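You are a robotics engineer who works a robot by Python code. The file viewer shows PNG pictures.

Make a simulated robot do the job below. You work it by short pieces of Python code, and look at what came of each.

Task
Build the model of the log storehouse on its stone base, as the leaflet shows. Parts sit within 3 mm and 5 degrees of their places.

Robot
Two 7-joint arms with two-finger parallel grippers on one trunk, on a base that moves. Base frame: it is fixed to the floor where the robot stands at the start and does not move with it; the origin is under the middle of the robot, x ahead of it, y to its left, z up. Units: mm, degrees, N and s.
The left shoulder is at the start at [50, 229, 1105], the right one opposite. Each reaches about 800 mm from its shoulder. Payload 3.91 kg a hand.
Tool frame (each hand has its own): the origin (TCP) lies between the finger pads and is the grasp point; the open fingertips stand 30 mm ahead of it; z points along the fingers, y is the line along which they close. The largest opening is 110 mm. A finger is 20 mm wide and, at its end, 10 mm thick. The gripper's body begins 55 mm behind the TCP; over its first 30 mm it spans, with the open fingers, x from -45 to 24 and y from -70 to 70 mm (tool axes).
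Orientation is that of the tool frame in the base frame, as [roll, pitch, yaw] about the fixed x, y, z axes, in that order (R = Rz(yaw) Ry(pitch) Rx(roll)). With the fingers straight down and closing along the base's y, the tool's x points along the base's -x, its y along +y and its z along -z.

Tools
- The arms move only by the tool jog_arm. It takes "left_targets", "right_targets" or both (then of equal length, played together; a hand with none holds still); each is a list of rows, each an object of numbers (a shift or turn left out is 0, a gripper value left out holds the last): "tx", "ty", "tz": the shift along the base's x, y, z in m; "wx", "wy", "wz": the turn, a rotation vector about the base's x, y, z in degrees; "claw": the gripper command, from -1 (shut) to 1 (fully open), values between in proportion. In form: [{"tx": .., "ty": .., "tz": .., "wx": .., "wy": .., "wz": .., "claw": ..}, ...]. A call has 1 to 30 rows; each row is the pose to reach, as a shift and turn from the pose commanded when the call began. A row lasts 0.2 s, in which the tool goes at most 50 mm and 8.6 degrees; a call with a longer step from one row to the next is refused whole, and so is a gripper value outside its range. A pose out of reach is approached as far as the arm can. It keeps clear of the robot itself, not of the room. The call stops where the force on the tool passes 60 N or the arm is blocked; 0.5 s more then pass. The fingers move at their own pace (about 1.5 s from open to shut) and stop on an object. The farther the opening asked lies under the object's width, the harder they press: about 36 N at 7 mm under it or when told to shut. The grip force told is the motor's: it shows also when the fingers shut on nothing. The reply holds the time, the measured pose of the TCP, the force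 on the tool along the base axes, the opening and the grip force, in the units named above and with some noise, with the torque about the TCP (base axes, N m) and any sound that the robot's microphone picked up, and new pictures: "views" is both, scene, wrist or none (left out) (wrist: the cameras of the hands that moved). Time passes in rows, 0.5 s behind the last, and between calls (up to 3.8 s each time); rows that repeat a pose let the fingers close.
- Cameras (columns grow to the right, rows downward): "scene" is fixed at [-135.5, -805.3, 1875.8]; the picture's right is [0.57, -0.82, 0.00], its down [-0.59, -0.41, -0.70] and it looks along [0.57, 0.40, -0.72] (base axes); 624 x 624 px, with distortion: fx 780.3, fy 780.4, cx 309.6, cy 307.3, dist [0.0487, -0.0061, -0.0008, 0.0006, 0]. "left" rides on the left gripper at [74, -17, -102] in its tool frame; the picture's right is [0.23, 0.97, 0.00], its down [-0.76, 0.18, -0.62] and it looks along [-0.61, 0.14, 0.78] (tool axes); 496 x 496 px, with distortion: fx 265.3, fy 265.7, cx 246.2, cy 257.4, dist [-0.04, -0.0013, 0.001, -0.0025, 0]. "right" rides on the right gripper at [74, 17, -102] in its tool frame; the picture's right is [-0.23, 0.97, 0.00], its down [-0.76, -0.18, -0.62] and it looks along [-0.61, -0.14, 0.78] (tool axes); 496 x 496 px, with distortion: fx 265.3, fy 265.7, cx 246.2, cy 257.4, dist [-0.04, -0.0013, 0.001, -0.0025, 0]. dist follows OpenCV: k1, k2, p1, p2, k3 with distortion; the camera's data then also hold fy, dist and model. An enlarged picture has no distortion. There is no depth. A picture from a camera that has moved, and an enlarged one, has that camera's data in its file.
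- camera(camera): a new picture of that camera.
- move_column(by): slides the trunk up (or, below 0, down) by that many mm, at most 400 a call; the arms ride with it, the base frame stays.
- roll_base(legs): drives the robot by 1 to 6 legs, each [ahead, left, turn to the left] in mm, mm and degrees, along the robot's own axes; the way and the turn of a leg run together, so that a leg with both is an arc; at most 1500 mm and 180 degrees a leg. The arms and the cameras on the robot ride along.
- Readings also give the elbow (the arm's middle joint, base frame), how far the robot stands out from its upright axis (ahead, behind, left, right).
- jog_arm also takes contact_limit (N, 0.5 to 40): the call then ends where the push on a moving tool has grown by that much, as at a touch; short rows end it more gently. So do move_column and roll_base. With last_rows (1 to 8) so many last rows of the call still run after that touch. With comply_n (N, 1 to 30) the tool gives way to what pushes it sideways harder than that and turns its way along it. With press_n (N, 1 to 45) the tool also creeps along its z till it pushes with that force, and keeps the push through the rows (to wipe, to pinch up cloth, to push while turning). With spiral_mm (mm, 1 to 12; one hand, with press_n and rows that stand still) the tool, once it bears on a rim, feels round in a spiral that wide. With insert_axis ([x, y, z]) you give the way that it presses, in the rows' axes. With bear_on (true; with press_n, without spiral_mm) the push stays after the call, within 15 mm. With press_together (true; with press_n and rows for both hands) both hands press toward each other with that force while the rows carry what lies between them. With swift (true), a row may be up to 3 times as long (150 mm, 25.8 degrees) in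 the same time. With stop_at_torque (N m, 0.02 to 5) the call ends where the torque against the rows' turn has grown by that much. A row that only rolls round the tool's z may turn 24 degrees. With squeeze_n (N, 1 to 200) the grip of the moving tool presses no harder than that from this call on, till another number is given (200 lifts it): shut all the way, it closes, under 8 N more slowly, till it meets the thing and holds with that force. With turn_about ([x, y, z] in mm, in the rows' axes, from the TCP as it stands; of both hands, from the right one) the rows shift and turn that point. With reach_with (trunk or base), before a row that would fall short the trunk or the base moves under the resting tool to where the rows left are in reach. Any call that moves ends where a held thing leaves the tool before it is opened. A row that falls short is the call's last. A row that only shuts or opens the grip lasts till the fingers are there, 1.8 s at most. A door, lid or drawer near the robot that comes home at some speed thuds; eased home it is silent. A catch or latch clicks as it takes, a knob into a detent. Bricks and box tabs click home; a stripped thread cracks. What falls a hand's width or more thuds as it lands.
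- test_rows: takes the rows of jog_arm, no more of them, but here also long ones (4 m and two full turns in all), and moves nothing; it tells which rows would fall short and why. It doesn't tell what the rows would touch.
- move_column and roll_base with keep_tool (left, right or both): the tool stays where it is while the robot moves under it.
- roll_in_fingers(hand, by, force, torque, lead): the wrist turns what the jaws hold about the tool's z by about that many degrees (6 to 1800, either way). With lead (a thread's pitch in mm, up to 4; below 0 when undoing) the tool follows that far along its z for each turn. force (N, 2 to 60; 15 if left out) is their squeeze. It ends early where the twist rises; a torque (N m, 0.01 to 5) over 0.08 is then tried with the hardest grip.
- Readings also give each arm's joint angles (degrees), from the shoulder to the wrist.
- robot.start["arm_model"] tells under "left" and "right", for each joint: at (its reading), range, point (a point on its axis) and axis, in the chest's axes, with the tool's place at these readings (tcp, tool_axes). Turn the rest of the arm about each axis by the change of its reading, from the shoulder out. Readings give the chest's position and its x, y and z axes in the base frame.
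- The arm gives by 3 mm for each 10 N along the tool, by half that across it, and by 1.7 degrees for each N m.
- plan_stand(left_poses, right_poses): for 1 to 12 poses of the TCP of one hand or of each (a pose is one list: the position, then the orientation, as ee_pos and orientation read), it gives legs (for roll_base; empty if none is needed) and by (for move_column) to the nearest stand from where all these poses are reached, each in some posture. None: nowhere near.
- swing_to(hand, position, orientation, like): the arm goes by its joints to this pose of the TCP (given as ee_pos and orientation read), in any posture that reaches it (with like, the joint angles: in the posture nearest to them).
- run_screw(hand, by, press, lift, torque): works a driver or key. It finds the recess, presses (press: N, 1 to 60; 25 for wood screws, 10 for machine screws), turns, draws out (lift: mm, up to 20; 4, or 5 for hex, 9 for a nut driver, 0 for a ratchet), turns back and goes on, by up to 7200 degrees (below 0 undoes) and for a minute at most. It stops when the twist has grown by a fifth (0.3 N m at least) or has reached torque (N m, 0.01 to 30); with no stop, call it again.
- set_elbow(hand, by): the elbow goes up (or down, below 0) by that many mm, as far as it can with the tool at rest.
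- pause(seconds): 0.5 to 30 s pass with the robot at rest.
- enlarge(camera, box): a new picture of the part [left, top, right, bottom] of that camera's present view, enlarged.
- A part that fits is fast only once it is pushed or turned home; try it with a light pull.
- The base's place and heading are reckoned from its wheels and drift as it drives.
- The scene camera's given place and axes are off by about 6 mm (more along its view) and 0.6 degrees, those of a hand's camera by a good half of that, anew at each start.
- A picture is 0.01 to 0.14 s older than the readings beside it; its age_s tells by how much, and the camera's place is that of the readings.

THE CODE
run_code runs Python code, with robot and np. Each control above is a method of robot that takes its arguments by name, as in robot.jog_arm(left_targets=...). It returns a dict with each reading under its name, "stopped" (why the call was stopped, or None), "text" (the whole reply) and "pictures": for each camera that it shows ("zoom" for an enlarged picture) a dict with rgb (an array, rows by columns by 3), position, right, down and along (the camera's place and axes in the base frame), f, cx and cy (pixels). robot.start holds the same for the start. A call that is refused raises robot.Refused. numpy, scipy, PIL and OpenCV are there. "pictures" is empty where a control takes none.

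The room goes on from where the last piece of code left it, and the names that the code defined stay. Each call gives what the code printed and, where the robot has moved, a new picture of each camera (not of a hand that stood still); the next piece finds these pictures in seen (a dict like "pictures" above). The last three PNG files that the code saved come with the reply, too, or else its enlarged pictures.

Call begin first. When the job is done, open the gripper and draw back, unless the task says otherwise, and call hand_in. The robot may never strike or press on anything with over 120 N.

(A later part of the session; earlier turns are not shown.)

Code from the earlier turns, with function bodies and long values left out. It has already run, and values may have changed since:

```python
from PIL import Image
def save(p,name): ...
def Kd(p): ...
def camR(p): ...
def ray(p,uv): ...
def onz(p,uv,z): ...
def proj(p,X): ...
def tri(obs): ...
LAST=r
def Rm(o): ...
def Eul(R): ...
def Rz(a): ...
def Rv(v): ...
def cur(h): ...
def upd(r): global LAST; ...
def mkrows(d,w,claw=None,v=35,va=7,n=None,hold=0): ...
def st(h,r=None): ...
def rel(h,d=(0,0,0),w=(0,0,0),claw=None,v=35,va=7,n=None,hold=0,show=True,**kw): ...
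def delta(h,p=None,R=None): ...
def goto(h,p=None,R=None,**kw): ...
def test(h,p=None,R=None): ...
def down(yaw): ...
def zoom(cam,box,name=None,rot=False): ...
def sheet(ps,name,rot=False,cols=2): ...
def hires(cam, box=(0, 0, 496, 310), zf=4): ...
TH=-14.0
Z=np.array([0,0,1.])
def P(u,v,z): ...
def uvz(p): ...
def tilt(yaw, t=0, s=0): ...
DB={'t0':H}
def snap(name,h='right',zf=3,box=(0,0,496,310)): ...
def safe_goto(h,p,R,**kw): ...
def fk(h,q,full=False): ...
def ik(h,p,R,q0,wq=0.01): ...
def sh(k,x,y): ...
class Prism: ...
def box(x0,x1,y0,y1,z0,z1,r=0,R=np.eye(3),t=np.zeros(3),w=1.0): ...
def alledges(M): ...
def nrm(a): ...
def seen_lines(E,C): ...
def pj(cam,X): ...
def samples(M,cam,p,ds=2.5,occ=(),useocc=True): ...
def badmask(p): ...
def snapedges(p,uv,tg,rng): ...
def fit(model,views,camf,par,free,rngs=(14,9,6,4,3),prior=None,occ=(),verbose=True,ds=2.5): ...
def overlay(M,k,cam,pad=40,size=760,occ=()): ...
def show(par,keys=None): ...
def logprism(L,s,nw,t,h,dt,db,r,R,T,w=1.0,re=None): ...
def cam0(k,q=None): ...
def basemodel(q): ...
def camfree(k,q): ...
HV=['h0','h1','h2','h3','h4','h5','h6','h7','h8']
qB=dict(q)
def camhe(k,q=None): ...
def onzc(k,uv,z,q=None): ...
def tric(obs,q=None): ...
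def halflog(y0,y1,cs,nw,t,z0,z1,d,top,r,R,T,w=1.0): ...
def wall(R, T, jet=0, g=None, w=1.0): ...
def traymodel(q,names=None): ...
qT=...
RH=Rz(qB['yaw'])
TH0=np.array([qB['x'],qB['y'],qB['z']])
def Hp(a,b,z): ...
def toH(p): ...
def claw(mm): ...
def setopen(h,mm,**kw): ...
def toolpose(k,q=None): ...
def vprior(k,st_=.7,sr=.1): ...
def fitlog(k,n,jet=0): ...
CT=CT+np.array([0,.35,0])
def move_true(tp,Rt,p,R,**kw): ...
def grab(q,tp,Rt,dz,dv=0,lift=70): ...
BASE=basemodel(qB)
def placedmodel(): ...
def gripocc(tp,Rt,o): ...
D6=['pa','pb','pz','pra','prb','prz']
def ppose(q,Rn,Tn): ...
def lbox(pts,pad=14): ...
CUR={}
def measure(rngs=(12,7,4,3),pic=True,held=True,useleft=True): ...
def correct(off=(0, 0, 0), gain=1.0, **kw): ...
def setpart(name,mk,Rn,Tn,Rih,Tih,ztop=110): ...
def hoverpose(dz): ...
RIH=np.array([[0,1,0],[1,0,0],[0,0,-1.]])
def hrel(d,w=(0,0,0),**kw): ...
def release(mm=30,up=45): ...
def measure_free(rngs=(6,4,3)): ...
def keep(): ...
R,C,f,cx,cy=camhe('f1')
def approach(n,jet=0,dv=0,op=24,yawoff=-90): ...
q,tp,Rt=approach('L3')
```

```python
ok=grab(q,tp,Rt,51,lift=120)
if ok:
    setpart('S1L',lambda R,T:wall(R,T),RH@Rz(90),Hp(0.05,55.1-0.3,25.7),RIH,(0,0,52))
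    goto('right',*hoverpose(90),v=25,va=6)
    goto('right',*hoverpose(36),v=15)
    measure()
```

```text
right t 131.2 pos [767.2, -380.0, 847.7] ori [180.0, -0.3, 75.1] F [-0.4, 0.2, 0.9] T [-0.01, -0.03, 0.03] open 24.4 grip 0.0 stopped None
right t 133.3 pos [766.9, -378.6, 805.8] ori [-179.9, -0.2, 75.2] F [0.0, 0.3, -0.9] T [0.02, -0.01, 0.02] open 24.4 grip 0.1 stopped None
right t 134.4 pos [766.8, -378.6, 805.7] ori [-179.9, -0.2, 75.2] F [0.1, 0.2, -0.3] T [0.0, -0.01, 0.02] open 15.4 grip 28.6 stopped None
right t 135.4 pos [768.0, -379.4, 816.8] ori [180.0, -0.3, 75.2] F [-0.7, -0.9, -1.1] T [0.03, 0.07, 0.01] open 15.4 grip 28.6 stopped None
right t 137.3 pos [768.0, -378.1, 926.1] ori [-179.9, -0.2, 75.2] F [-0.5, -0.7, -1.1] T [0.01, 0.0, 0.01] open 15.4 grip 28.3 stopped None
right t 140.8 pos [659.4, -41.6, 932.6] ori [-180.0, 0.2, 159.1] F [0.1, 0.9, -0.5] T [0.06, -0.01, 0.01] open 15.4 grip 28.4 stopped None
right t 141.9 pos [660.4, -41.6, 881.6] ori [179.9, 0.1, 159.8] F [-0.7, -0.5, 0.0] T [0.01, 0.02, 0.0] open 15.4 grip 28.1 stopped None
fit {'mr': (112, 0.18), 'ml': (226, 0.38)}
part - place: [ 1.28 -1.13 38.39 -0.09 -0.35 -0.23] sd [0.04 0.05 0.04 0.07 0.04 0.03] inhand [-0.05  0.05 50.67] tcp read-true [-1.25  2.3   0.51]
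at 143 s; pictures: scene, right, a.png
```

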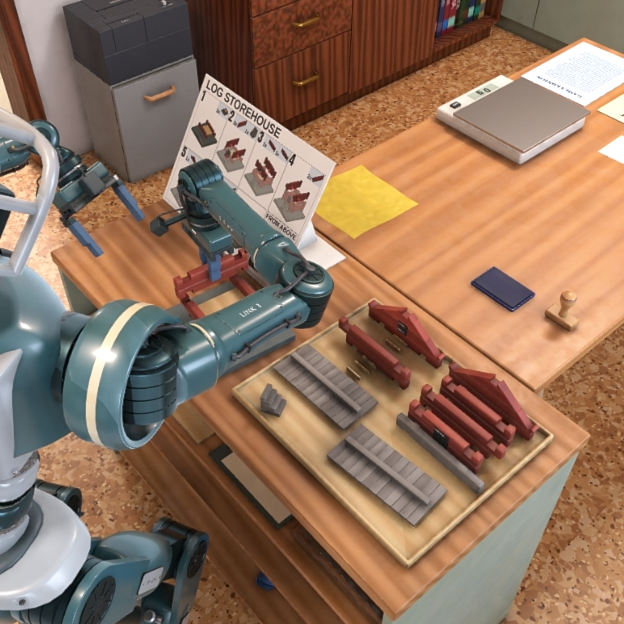

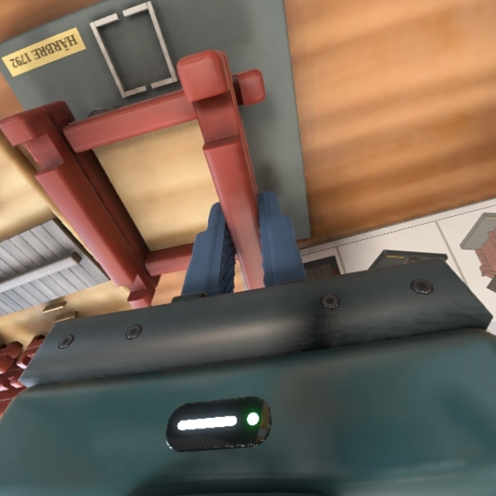

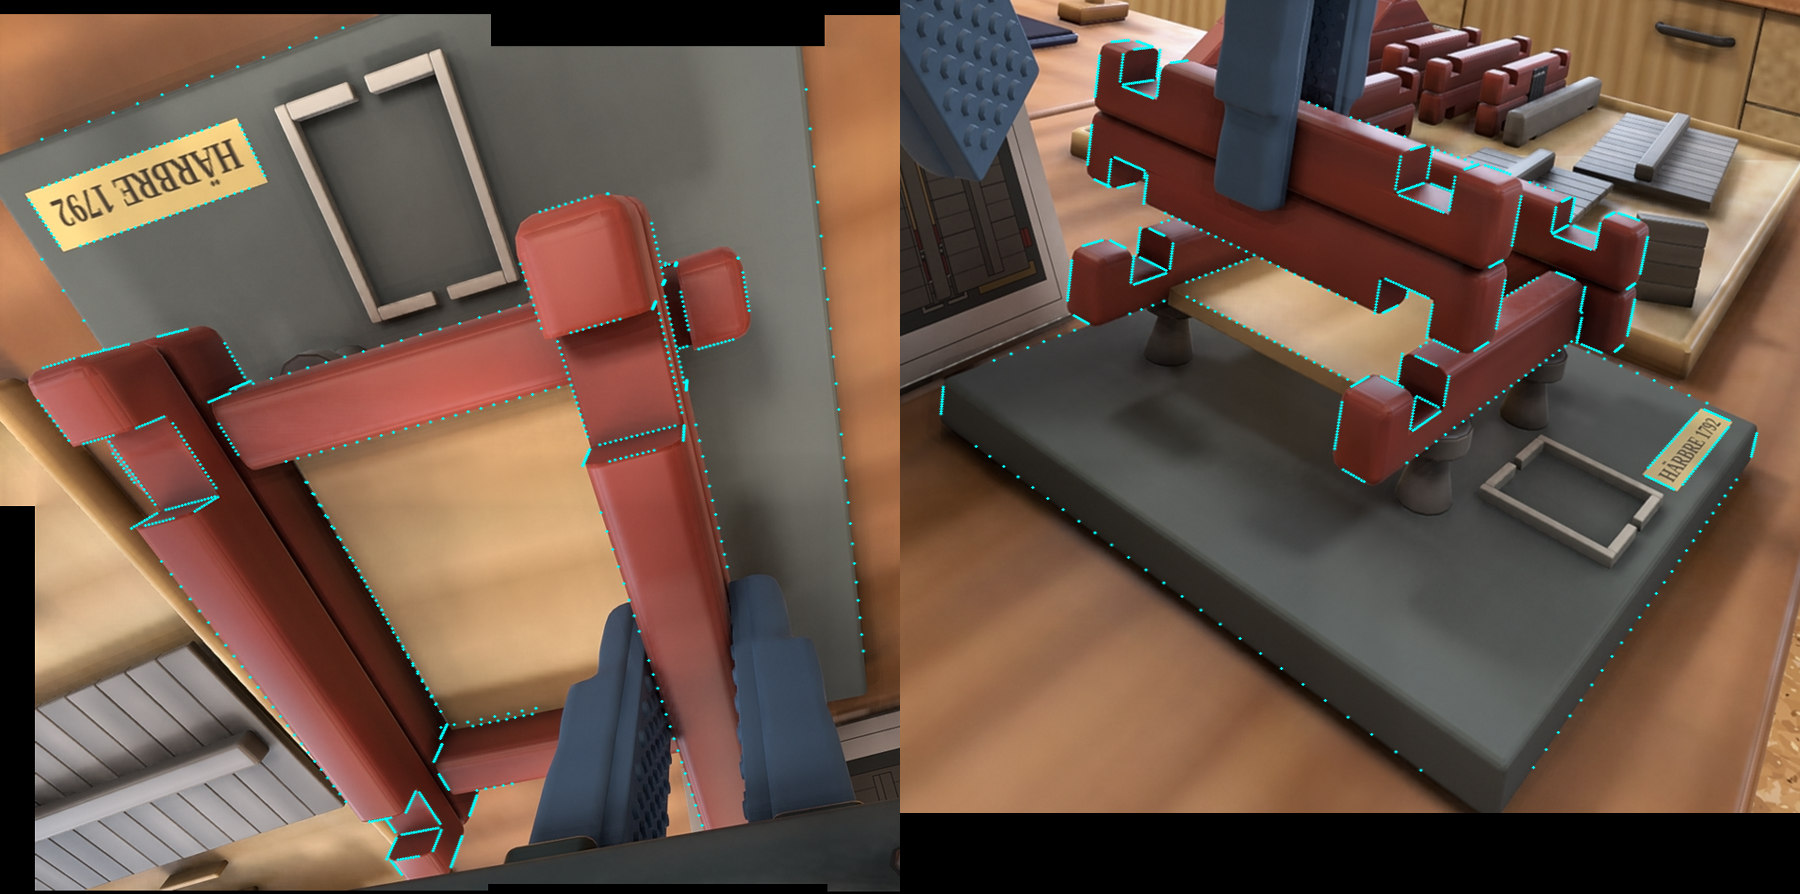

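```python
def pe(): return np.array([CUR['q'][k] for k in D6])
def pmove(d6,**kw):
    # shift and turn the held part (house axes) about its own origin
    w=RH@np.array(d6[3:],float);Rw=Rv(w);lever=CUR['tp']-CUR['Tp']
    return rel('right',RH@np.array(d6[:3],float)+Rw@lever-lever,w,**kw)
def remeasure(pic=False):
    Rih,Tih=CUR['Rih'].copy(),CUR['Tih'].copy()
    e=measure(rngs=(4,3),pic=pic)
    if np.linalg.norm(CUR['Tih']-Tih)>.6: print('  in-hand pose changed by',CUR['Tih']-Tih)
    return e
def align(z,n=2,off=(0,0),lim=4):
    x=pe();K=.6
    for i in range(n):
        tg=np.array([off[0],off[1],z,0,0,0.]);d=tg-x
        r=pmove(d,n=max(2,int(abs(d[2])/4)),contact_limit=lim,show=False)
        e=remeasure()
        x=e if r['stopped'] else tg+K*(e-tg);K=max(.4,K-.15)
    CUR['x']=x;return x
def insert(zin=8,tries=4,off=(0,0),lim=3):
    x=CUR['x']
    for i in range(tries):
        tg=np.array([off[0],off[1],zin,0,0,0.]);d=tg-x
        r=pmove(d,n=max(3,int(abs(d[2]))),contact_limit=lim,show=False)
        e=remeasure();print('  F',LAST['right_mean force'])
        if not r['stopped'] or e[2]<zin+2.5:
            CUR['x']=tg+.5*(e-tg);CUR['x'][2]=e[2];return True
        x=tg+.5*(e-tg);x[2]=e[2]
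        tg=np.array([off[0],off[1],e[2]+2.5,0,0,0.]);pmove(tg-x,n=2,show=False);e=remeasure();x=tg+.4*(e-tg)
    CUR['x']=x;return False
def seat(off=(0,0),lim=4,over=2):
    x=CUR['x'];tg=np.array([off[0],off[1],-over,0,0,0.]);d=tg-x
    r=pmove(d,n=max(3,int(abs(d[2]))),contact_limit=lim);e=remeasure(pic=True);print('  F',LAST['right_mean force']);CUR['x']=e;return e
align(16,2,off=(0,.2))
if insert(off=(0,.2)): seat()
else: remeasure(True)
```

```text
fit {'mr': (114, 0.21), 'ml': (204, 0.43)}
part - place: [ 0.79  0.11 15.43  0.08  0.12 -0.25] sd [0.05 0.05 0.05 0.07 0.05 0.03] inhand [ 0.05  0.02 50.5 ] tcp read-true [-1.31 -0.28  1.04]
fit {'mr': (115, 0.21), 'ml': (205, 0.41)}
part - place: [ 0.92  0.13 16.21  0.26  0.09  0.27] sd [0.04 0.05 0.05 0.07 0.05 0.03] inhand [-0.05  0.05 50.68] tcp read-true [-0.3  -0.1   1.17]
right t 148.8 pos [658.4, -42.6, 852.8] ori [179.5, -0.4, 160.0] F [0.2, 0.4, 0.1] T [0.03, 0.03, -0.05] open 15.4 grip 28.7 stopped stopped in row 8 (right hand): the force on the tool changed by as much as was asked; the commanded pose now lies on the row's line, as far along as the tool got
fit {'mr': (113, 0.18), 'ml': (181, 0.42)}
part - place: [-0.7  -0.2   9.46  0.27  0.17  0.23] sd [0.05 0.05 0.05 0.07 0.05 0.03] inhand [-0.05  0.04 50.7 ] tcp read-true [-1.35  0.35  0.3 ]
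  F [0.43, 0.43, 0.28]
right t 151.5 pos [658.3, -41.4, 848.3] ori [-180.0, -0.3, 159.7] F [0.3, 1.2, -1.0] T [0.05, 0.02, 0.05] open 15.4 grip 28.4 stopped stopped in row 7 (right hand): the force on the tool changed by as much as was asked; the commanded pose now lies on the row's line, as far along as the tool got
fit {'mr': (112, 0.19), 'ml': (176, 0.43)}
part - place: [-0.65 -0.17  5.41  0.13  0.04  0.01] sd [0.05 0.05 0.05 0.07 0.05 0.03] inhand [-0.07  0.09 50.64] tcp read-true [-1.74  1.12  0.31]
  F [0.65, 2.19, -0.81]
at 152 s; pictures: scene, right, a.png
```

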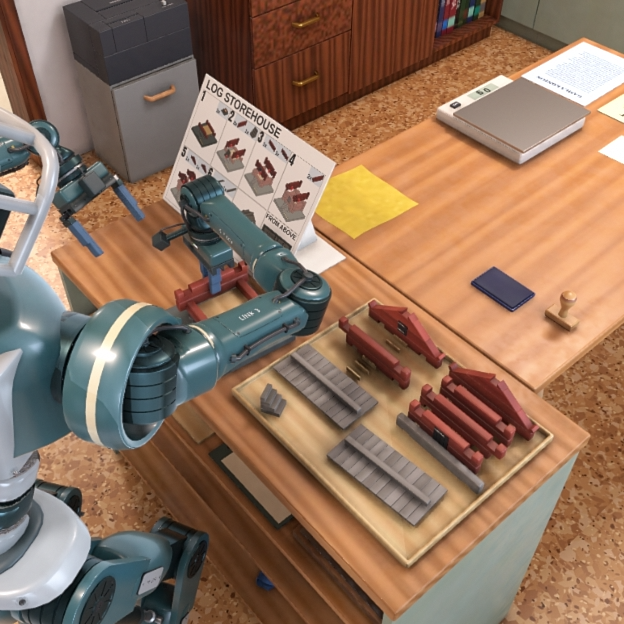

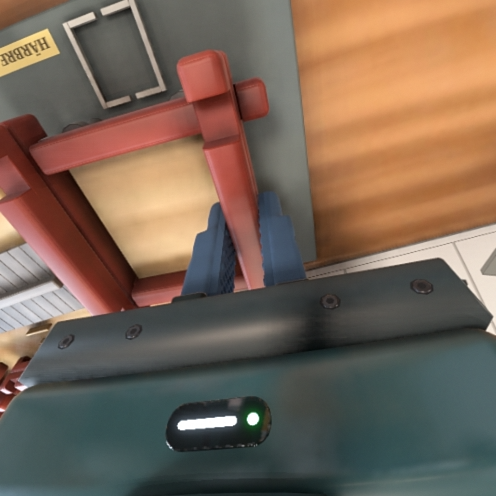

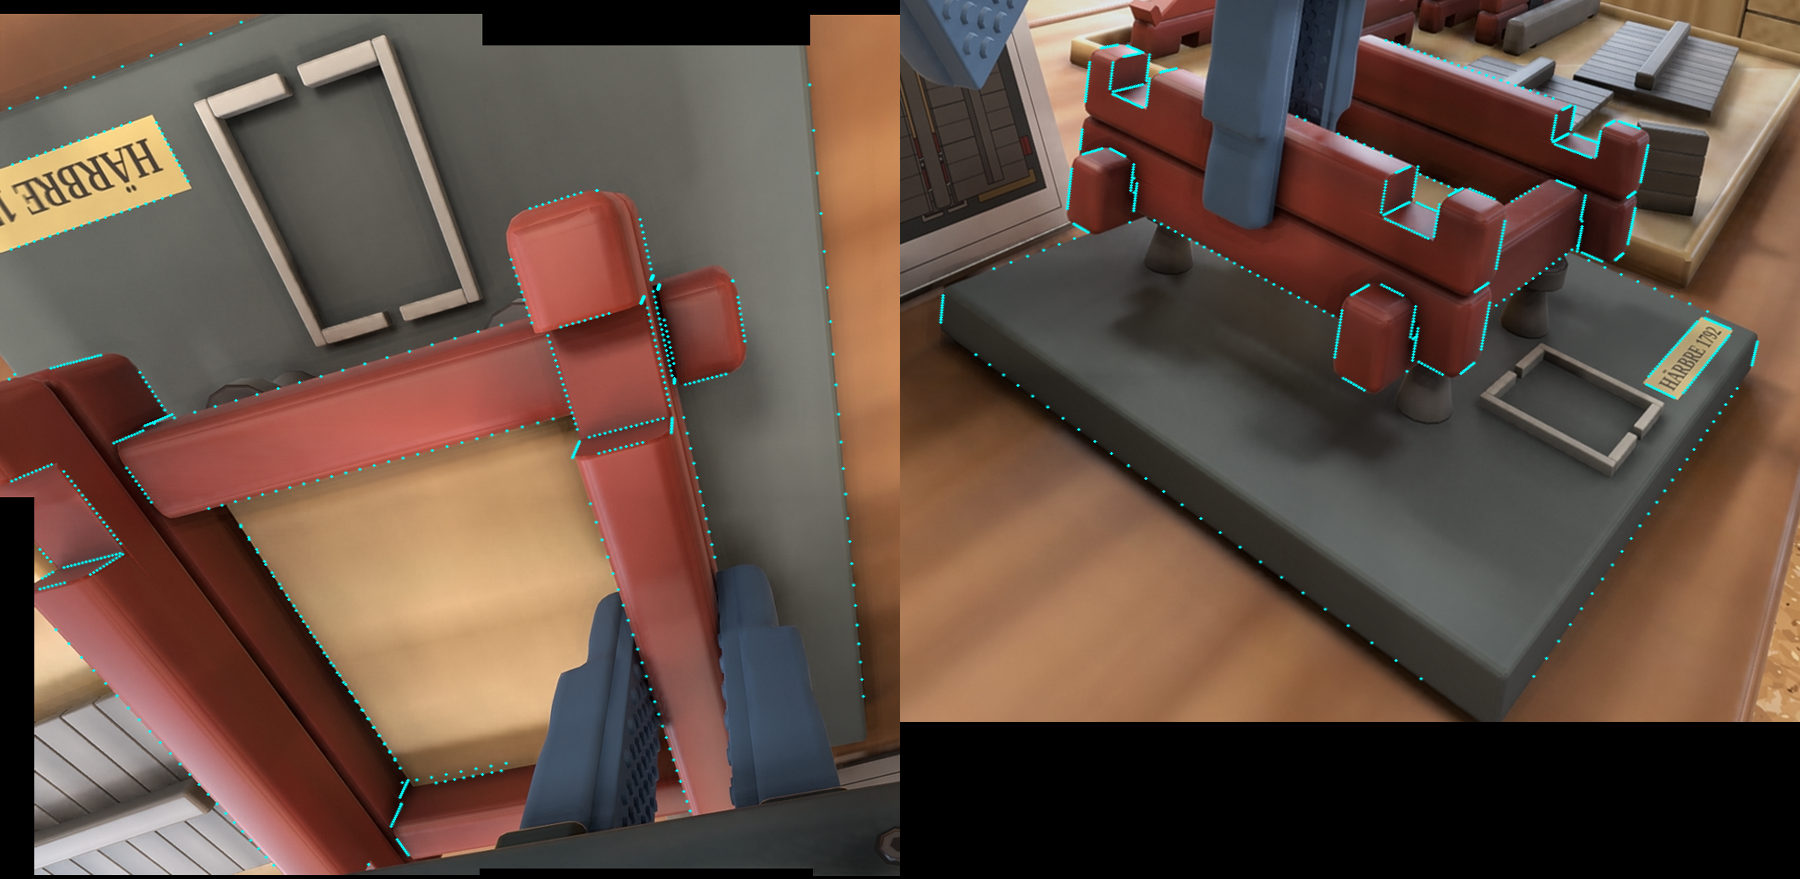

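```python
def seat(off=(0,0),lim=5,over=1.5,tries=4):
    for i in range(tries):
        x=pe();F=RH.T@np.array(LAST['right_mean force']);tg=np.array([off[0],off[1],-over,0,0,0.]);d=tg-x
        d[:2]=d[:2]*.7+np.clip(F[:2]*.15,-.6,.6);d[3:]*=.5
        r=pmove(d,n=max(3,int(abs(d[2]))),contact_limit=lim,show=False);e=remeasure(pic=True);print('  F',RH.T@np.array(LAST['right_mean force']))
        if e[2]<.7: return True
    return False
seat()
```

```text
fit {'mr': (106, 0.18), 'ml': (173, 0.52)}
part - place: [ 0.45 -0.22  0.11 -0.11  0.1   0.02] sd [0.05 0.05 0.05 0.07 0.05 0.04] inhand [-0.05  0.08 50.65] tcp read-true [-0.03 -0.11 -0.59]
  F [-0.09 -0.    4.65]
at 155 s; pictures: scene, right, a.png
```

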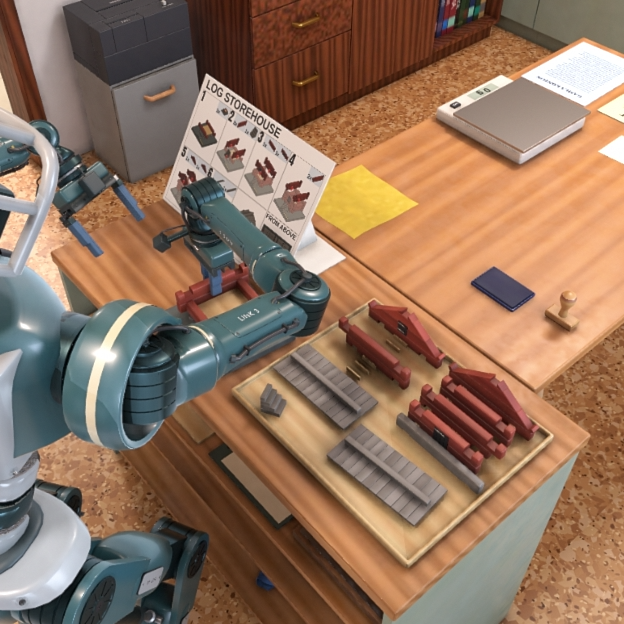

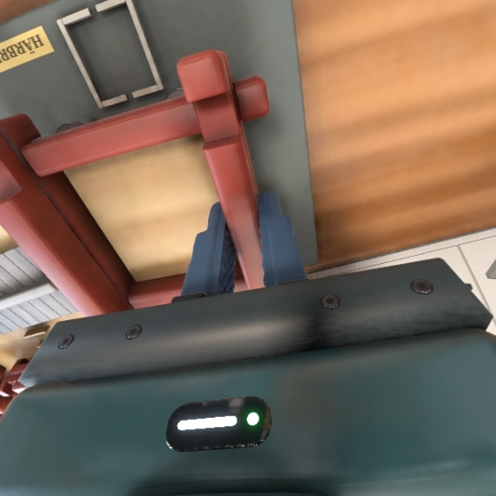

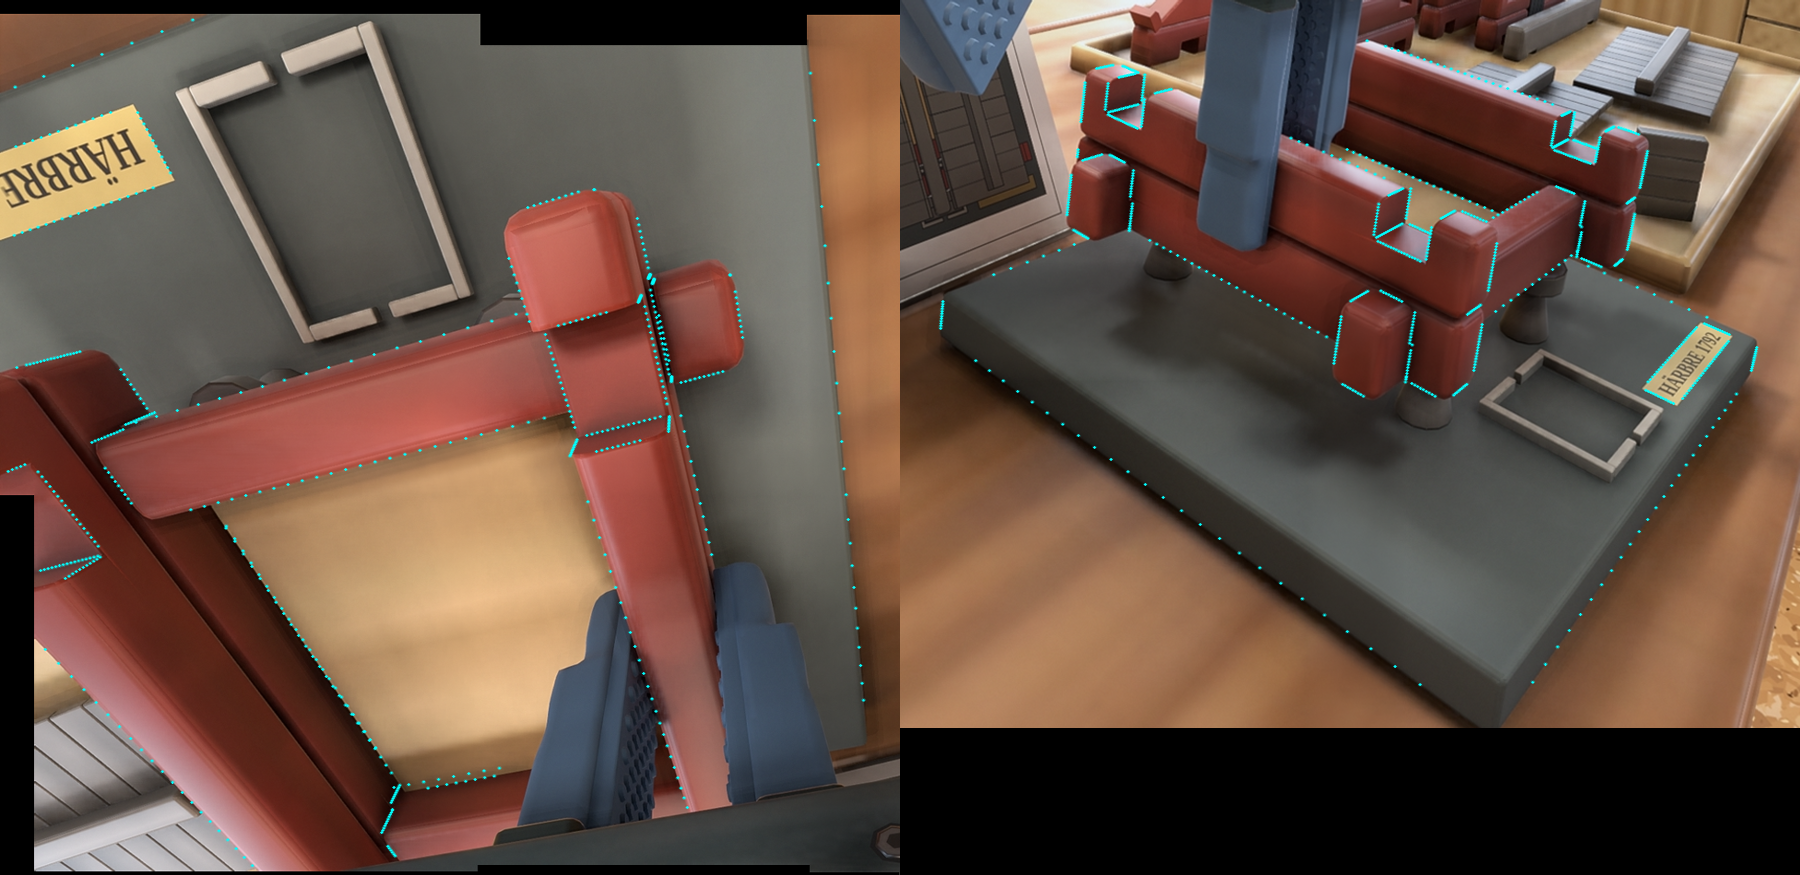

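```python
release(30,60);measure_free();keep()
def crop(k,X,half=110,s=3,q=None):
    uv=pj(camhe(k,q),np.array([X]))[0][0];x0,y0=int(uv[0]-half),int(uv[1]-half);print(k,x0,y0)
    return Image.fromarray(DB[k]['rgb']).crop((x0,y0,x0+2*half,y0+2*half)).resize((2*half*s,2*half*s),Image.BICUBIC)
Xs,e=tric([('t1',(258,545)),('h3',(140,575)),('t6',(838,178))]);print(uvz(Xs),e)
sheet([crop(k,Xs,140,2) for k in ('t1','t6','h2','h3','h8','h0')],'b.png',cols=3)
```

```text
right t 155.8 pos [660.6, -43.6, 842.5] ori [-179.8, -0.2, 159.8] F [0.1, -0.8, 0.2] T [0.01, 0.02, -0.02] open 30.3 grip 0.0 stopped None
right t 158.8 pos [660.2, -42.9, 901.4] ori [-179.9, -0.2, 159.8] F [-0.6, -0.6, 0.9] T [0.0, 0.01, -0.02] open 30.3 grip 0.0 stopped None
fit {'mr': (207, 0.24), 'ml': (187, 0.49)}
part - place: [ 0.4  -0.16  0.16 -0.16  0.09 -0.02] sd [0.05 0.05 0.05 0.08 0.05 0.03] inhand [-0.05  0.08 50.65] tcp read-true [-1.2  -0.34  0.78]
[ 583.08 -140.43  769.83] [2.1, 3.4, 3.1]
t1 121 410
t6 698 19
h2 44 487
h3 12 439
h8 1203 193
h0 392 327
at 160 s; pictures: scene, right, a.png, b.png
```

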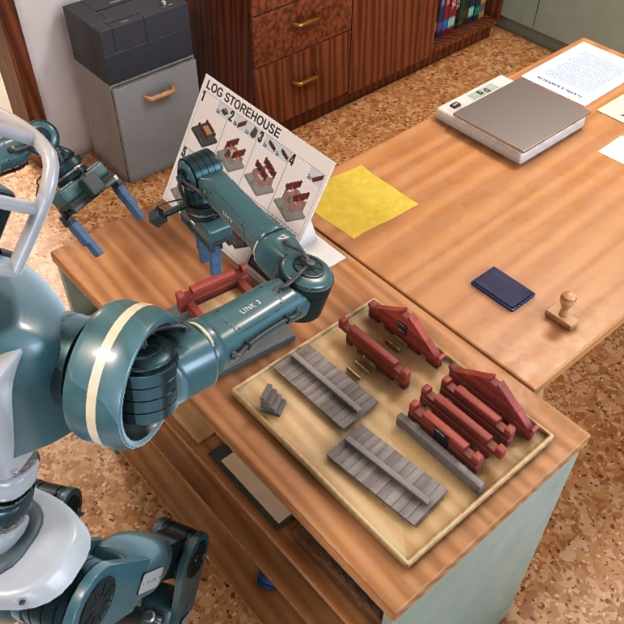

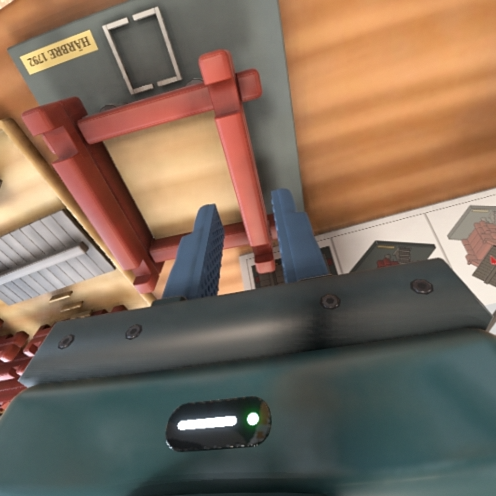

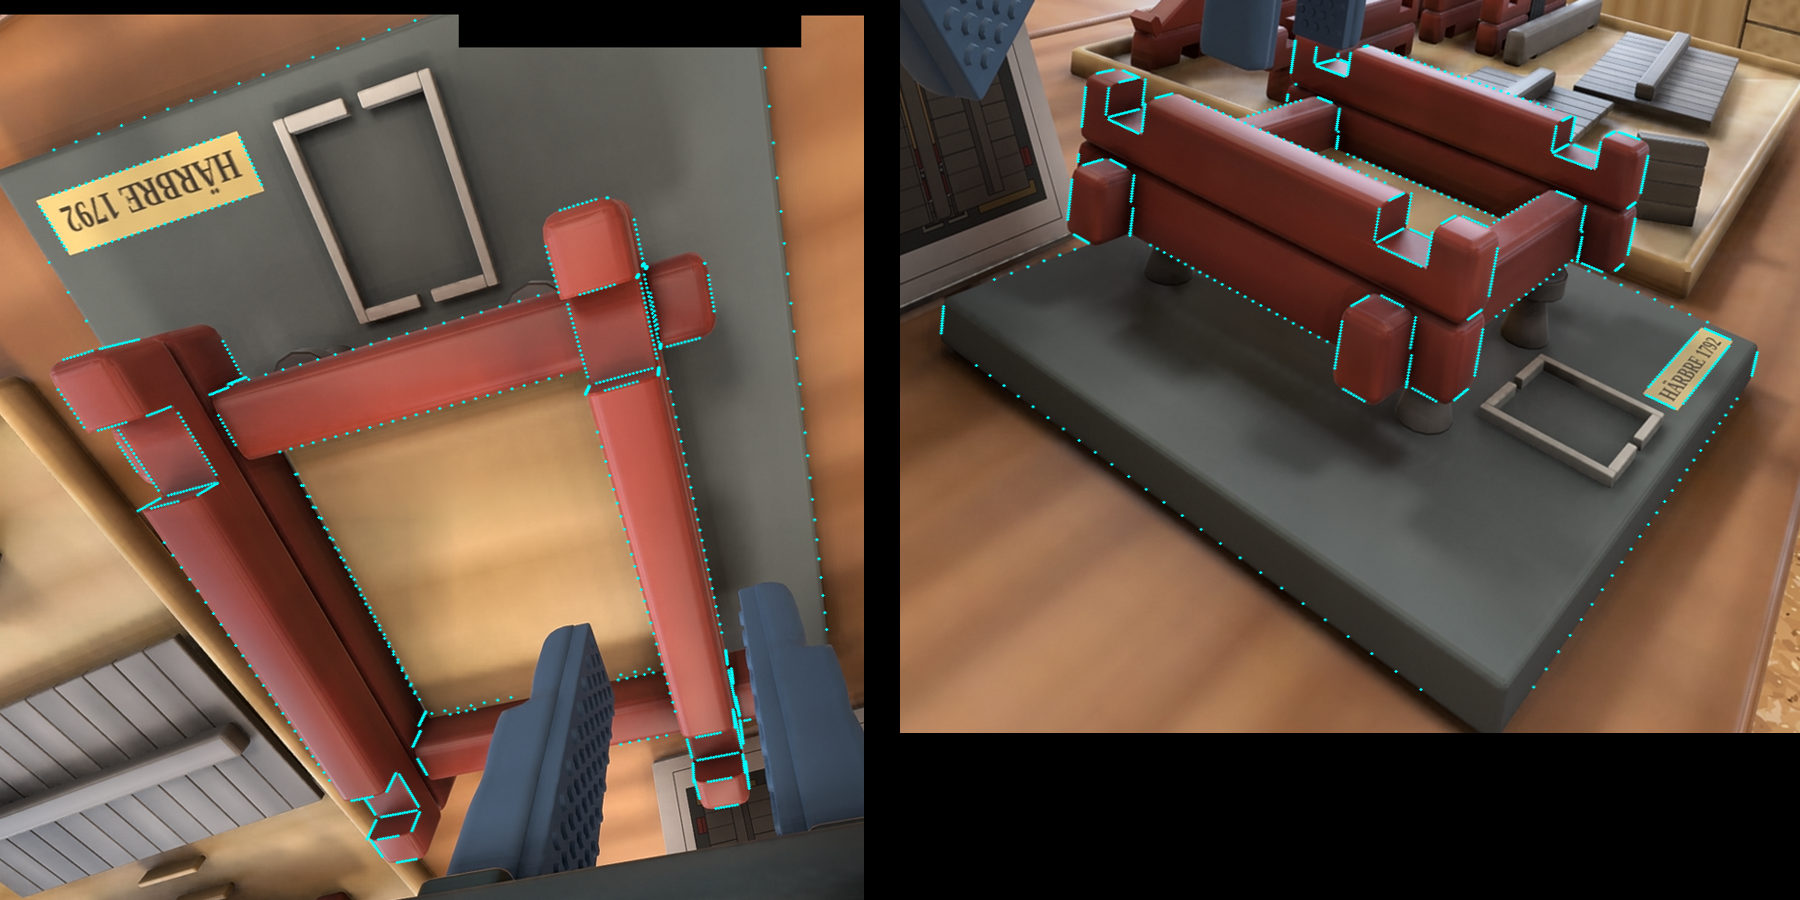

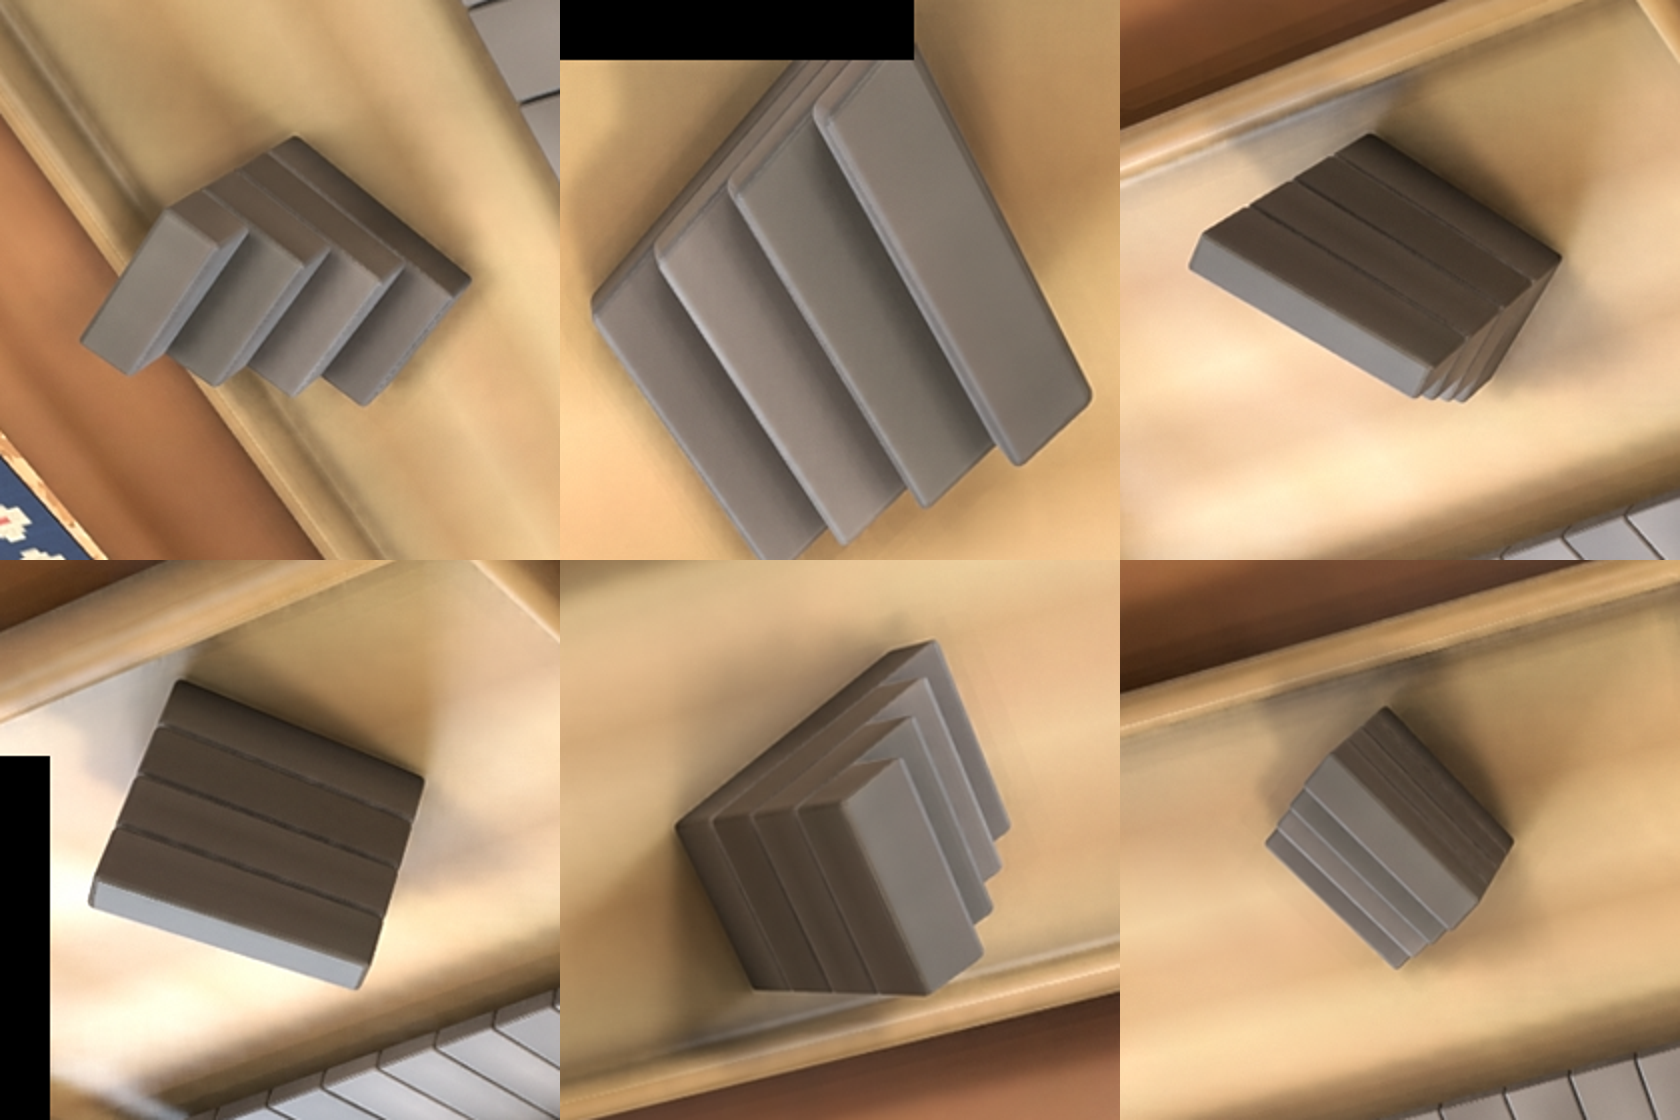

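```python
qq=dict(qT);qq.update({k:v for k,v in qB.items() if k[:2] in HV})
A,e=tric([('t1',(203.5,515)),('h8',(1345.5,314.5)),('h3',(197,641.5)),('t6',(964,217.5))],qq);print(A,e)
Bc,e=tric([('t1',(161,581)),('h8',(1387,410.5)),('h3',(59.5,599))],qq);print(Bc,e)
Cc,e=tric([('t1',(357,549)),('h8',(1390.5,233))],qq);print(Cc,e)
Dc,e=tric([('t1',(270,477.5)),('h8',(1260.5,327)),('h3',(224.5,549))],qq);print(Dc,e)
print(np.linalg.norm(A-Bc),np.linalg.norm(Cc-Dc),np.degrees(np.arctan2(*(Dc-Cc)[1::-1])))
# stairs: origin bottom centre, y points to the high side, x across
def stairs(R,T,g=None):
    g=g or GS;D,Hh,Wd=g['D'],g['Hs'],g['W'];poly=[(-D/2,0),(D/2,0),(D/2,Hh)];rv=[.9,.9,.9]
    for i in range(4):
        y=D/2-(i+1)*D/4;poly.append((y,Hh-i*Hh/4));rv.append(.9 if False else 0)
        if i<3: poly.append((y,Hh-(i+1)*Hh/4));rv.append(0)
    return [Prism(poly,-Wd/2,Wd/2,.3,.3,R,T)]
yaw=np.degrees(np.arctan2(*(Dc-Cc)[1::-1]));c=(Cc+Dc)/2+(Bc-A)/2
S0q=dict(qq);S0q.update(D=np.linalg.norm(Cc-Dc),Hs=A[2]-754,W=np.linalg.norm(A-Bc),sx=c[0],sy=c[1],sz=754.,sa=yaw-90)
smod=lambda q:stairs(Rz(q['sa']),np.array([q['sx'],q['sy'],q['sz']]),q)
SV=['t1','t6','h2','h3','h8','h0'];pr6=vprior('t6');S0q.update({k:0 for k in pr6})
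qS=fit(smod,SV,camhe,S0q,['D','Hs','W','sx','sy','sz','sa']+list(pr6),rngs=(8,5,3),prior=pr6,ds=1.5);show(qS,['D','Hs','W','sx','sy','sz','sa'])
GS={k:qS[k] for k in ('D','Hs','W')}
ims=[overlay(smod(qS),k,camhe(k,qS),size=450,pad=15) for k in ('t1','t6','h8')]
def frame(q):
    R,T=RH,TH0;a0,a1,w,t,h,gp=q['f0'],q['f1'],q['fwi'],q['ft'],q['fh'],q['fg']
    M=[box(a0-t,a1+t,w,w+t,0,h,.3,R,T),box(a0-t,a1+t,-w-t,-w,0,h,.3,R,T)]
    for x0 in (a0-t,a1):
        M+=[box(x0,x0+t,gp,w,0,h,.3,R,T),box(x0,x0+t,-w,-gp,0,h,.3,R,T)]
    return M
print([toH(onzc('h3',uv,769.6,qB)) for uv in [(626,167),(790,120),(678,336),(808,302)]])
qF=dict(qq);qF.update(f0=-110,f1=-69,fwi=16,ft=3,fh=3,fg=2.5)
qF=fit(frame,['h0','h1','h2','h3','h4'],camhe,qF,['f0','f1','fwi','ft','fh','fg'],rngs=(8,5,3),ds=1.5,occ=BASE);show(qF,['f0','f1','fwi','ft','fh','fg'])
ims+=[overlay(frame(qF),k,camhe(k,qF),size=450,pad=15) for k in ('h2','h3','h4')]
sheet(ims,'a.png',cols=3)
```

```text
[ 545.13 -261.    796.93] [1.4, 1.5, 1.1, 1.4]
[ 512.26 -269.45  796.22] [1.7, 0.9, 0.8]
[ 553.91 -296.74  759.09] [3.7, 3.7]
[ 544.58 -261.62  754.55] [1.9, 1.4, 0.7]
33.94813277959094 36.62140870358587 104.87785221223051
fit {'t1': (276, 1.36), 't6': (168, 0.18), 'h2': (188, 0.27), 'h3': (126, 0.3), 'h8': (256, 0.32), 'h0': (208, 0.25)}
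{'D': 35.54, 'Hs': 41.74, 'W': 33.7, 'sx': 531.95, 'sy': -282.7, 'sz': 754.86, 'sa': 13.62}
[array([-108.43,  -18.13,    2.96]), array([-108.2 ,   18.14,    2.96]), array([-70.61, -16.79,   2.96]), array([-70.55,  17.9 ,   2.96])]
fit {'h0': (174, 0.16), 'h1': (169, 0.23), 'h2': (168, 0.19), 'h3': (173, 0.18), 'h4': (162, 0.29)}
{'f0': -111.26, 'f1': -70.17, 'fwi': 18.38, 'ft': -0.06, 'fh': 3.91, 'fg': 2.05}
at 160 s; pictures: a.png
```

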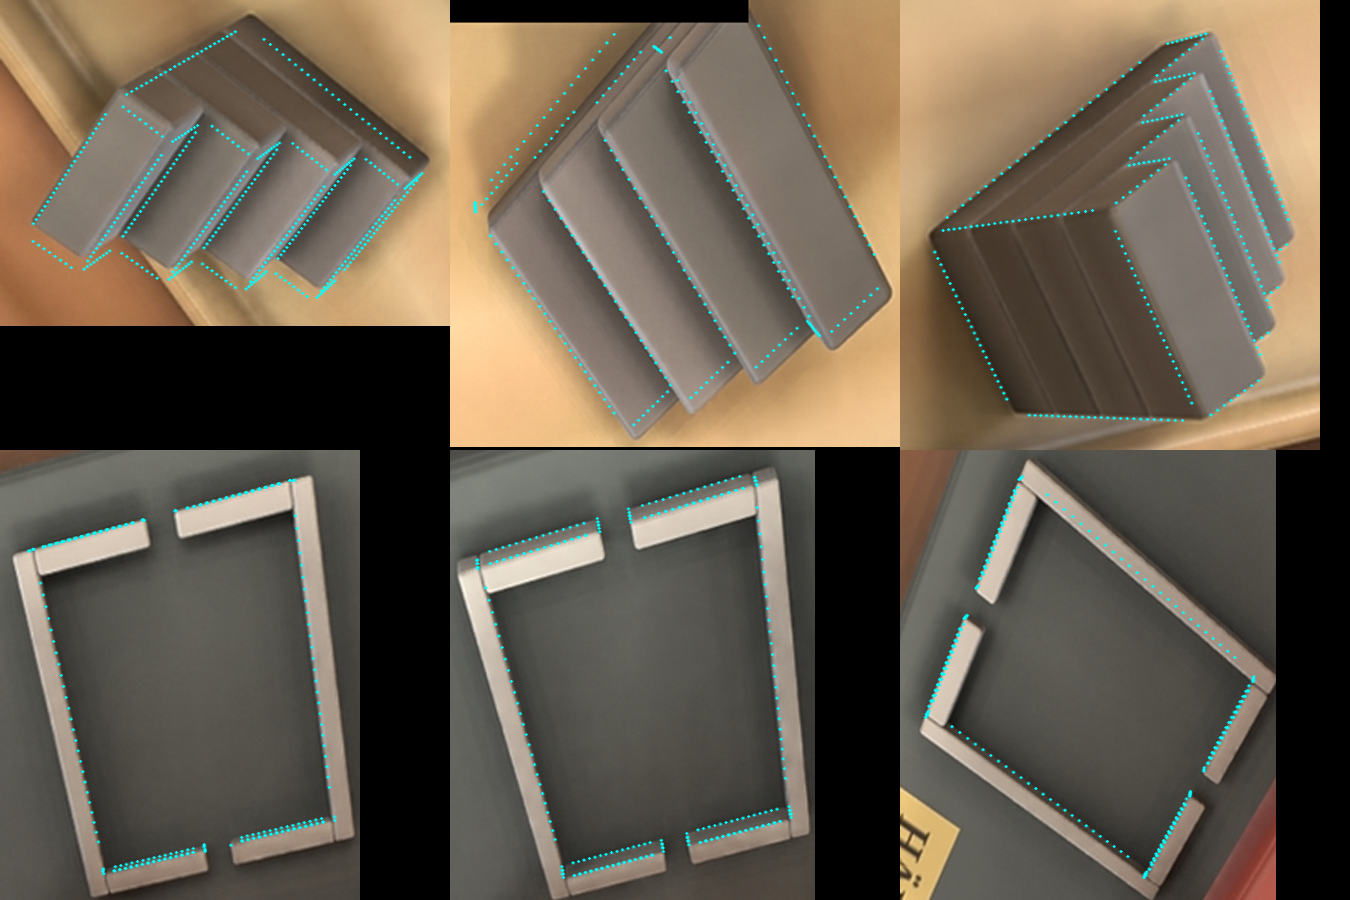

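```python
pr6={};[pr6.update(vprior(k,2.,.1)) for k in ('t1','t6')]
q=dict(qS);q.update(D=36,Hs=42,W=34)
q=fit(smod,SV,camhe,q,list(pr6),rngs=(18,12,6),prior=pr6,ds=1.5)
qS=fit(smod,SV,camhe,q,['D','Hs','W','sx','sy','sz','sa']+list(pr6),rngs=(5,3),prior=pr6,ds=1.5);show(qS,['D','Hs','W','sx','sy','sz','sa']+list(pr6))
GS={k:qS[k] for k in ('D','Hs','W')}
ims=[overlay(smod(qS),k,camhe(k,qS),size=450,pad=15) for k in ('t1','t6','h8')]
qF.update(f0=-108.3,f1=-70.2,fwi=18.3,ft=3,fh=4,fg=2.05)
qF=fit(frame,['h0','h1','h2','h3','h4'],camhe,qF,['f0','f1','fwi','ft','fh','fg'],rngs=(3,3),ds=1.5,occ=BASE);show(qF,['f0','f1','fwi','ft','fh','fg'])
ims+=[overlay(frame(qF),k,camhe(k,qF),size=450,pad=15) for k in ('h2','h3','h4')]
sheet(ims,'a.png',cols=3)
```

```text
fit {'t1': (334, 0.64), 't6': (205, 0.24), 'h2': (188, 0.86), 'h3': (126, 0.44), 'h8': (257, 0.96), 'h0': (208, 0.65)}
fit {'t1': (334, 0.44), 't6': (207, 0.2), 'h2': (188, 0.21), 'h3': (126, 0.4), 'h8': (256, 0.25), 'h0': (208, 0.21)}
{'t1tx': -1.1, 't1ty': -2.32, 't1tz': -0.42, 't1rx': -0.07, 't1ry': 0.1, 't1rz': 0.09, 'D': 35.62, 'Hs': 41.73, 'W': 33.66, 'sx': 531.96, 'sy': -282.88, 'sz': 754.6, 'sa': 13.64, 't6tx': -2.06, 't6ty': -1.21, 't6tz': -1.86, 't6rx': -0.06, 't6ry': 0.04, 't6rz': 0.01}
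fit {'h0': (318, 0.15), 'h1': (316, 0.12), 'h2': (284, 0.19), 'h3': (336, 0.15), 'h4': (319, 0.21)}
{'f0': -108.27, 'f1': -70.14, 'fwi': 18.1, 'ft': 2.92, 'fh': 3.89, 'fg': 2.06}
at 160 s; pictures: a.png
```

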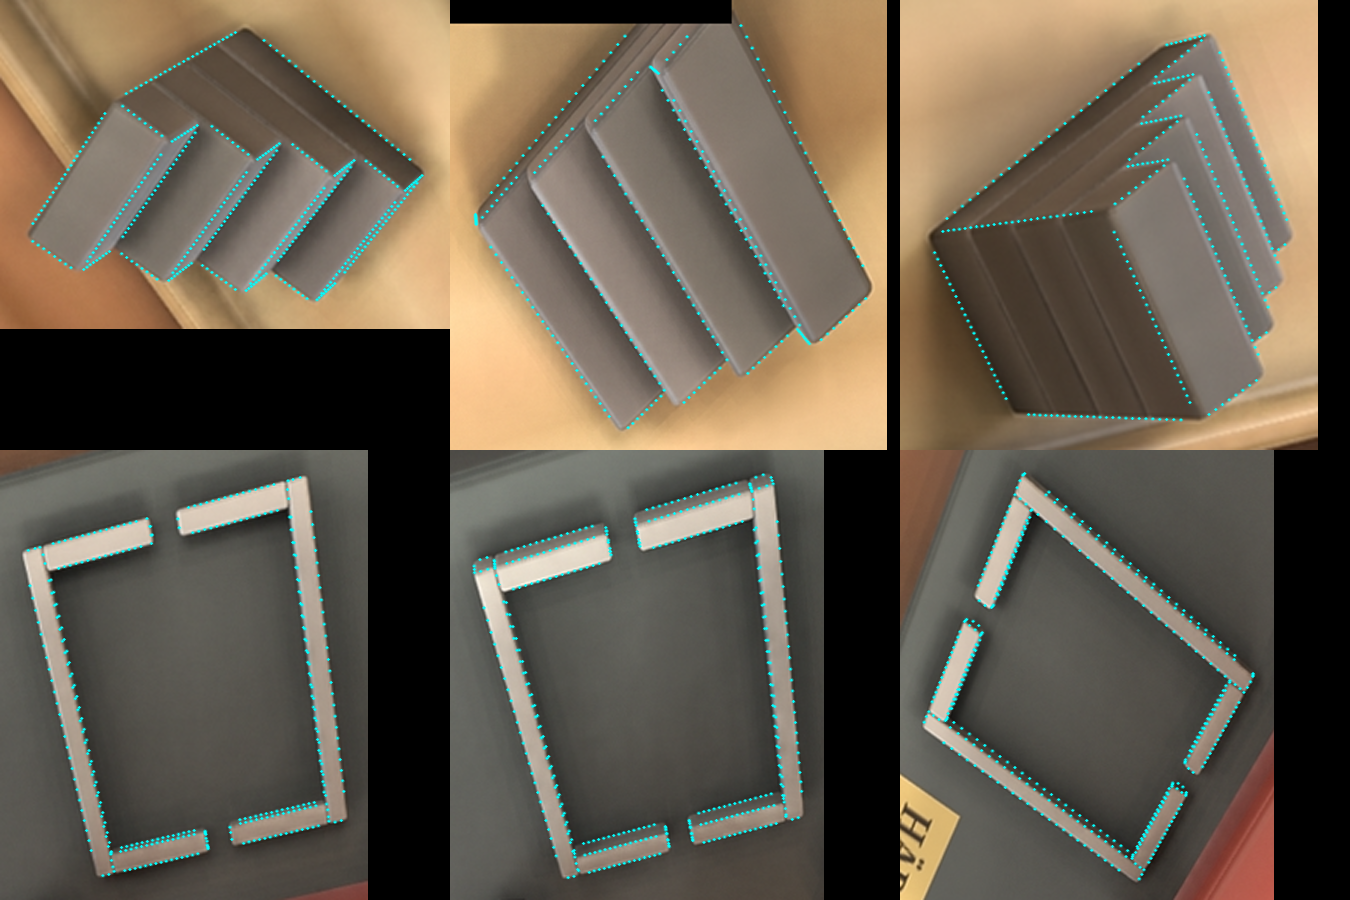

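```python
BASE=basemodel(qB)+frame(qF)
Rs=Rz(qS['sa']);Ts=np.array([qS['sx'],qS['sy'],qS['sz']])
RIH2=np.array([[0,-1,0],[-1,0,0],[0,0,-1.]])
rel('right',(0,0,30),show=False)
goto('right',Ts+Z*160,down(-140),claw=claw(48),show=False)
ok=safe_goto('right',Ts+Rs@np.array([0,5,95]),Rs@RIH2.T,v=20);print(LAST['right_joint angles'])
if ok:
    snap('g1');q=dict(qS);tp,Rt=toolpose('g1')
    q=fit(smod,['g1'],camhe,q,['sx','sy','sz','sa'],rngs=(16,10,5,3),prior={'sz':1.},ds=1.5,occ=gripocc(tp,Rt,48));show(q,['sx','sy','sz','sa'])
    overlay(smod(q),'g1',camhe('g1',q),pad=120).save('a.png')
```

```text
right t 168.0 pos [531.9, -279.1, 846.7] ori [179.9, 0.2, -76.4] F [-0.4, -0.5, -0.5] T [0.01, 0.0, 0.01] open 47.4 grip 0.0 stopped None
[48.6, 73.9, -65.6, 130.7, -108.2, 85.0, 147.8]
g1 tcp uvz [ 583.38 -141.99  846.5 ] ori [179.8   0.3 -76.2] cam in tool [  73.08   17.2  -101.02] chest [145.5, -93.1, 1131.0]
fit {'g1': (334, 0.35)}
{'sx': 533.43, 'sy': -283.12, 'sz': 755.54, 'sa': 13.94}
at 169 s; pictures: scene, right, a.png
```

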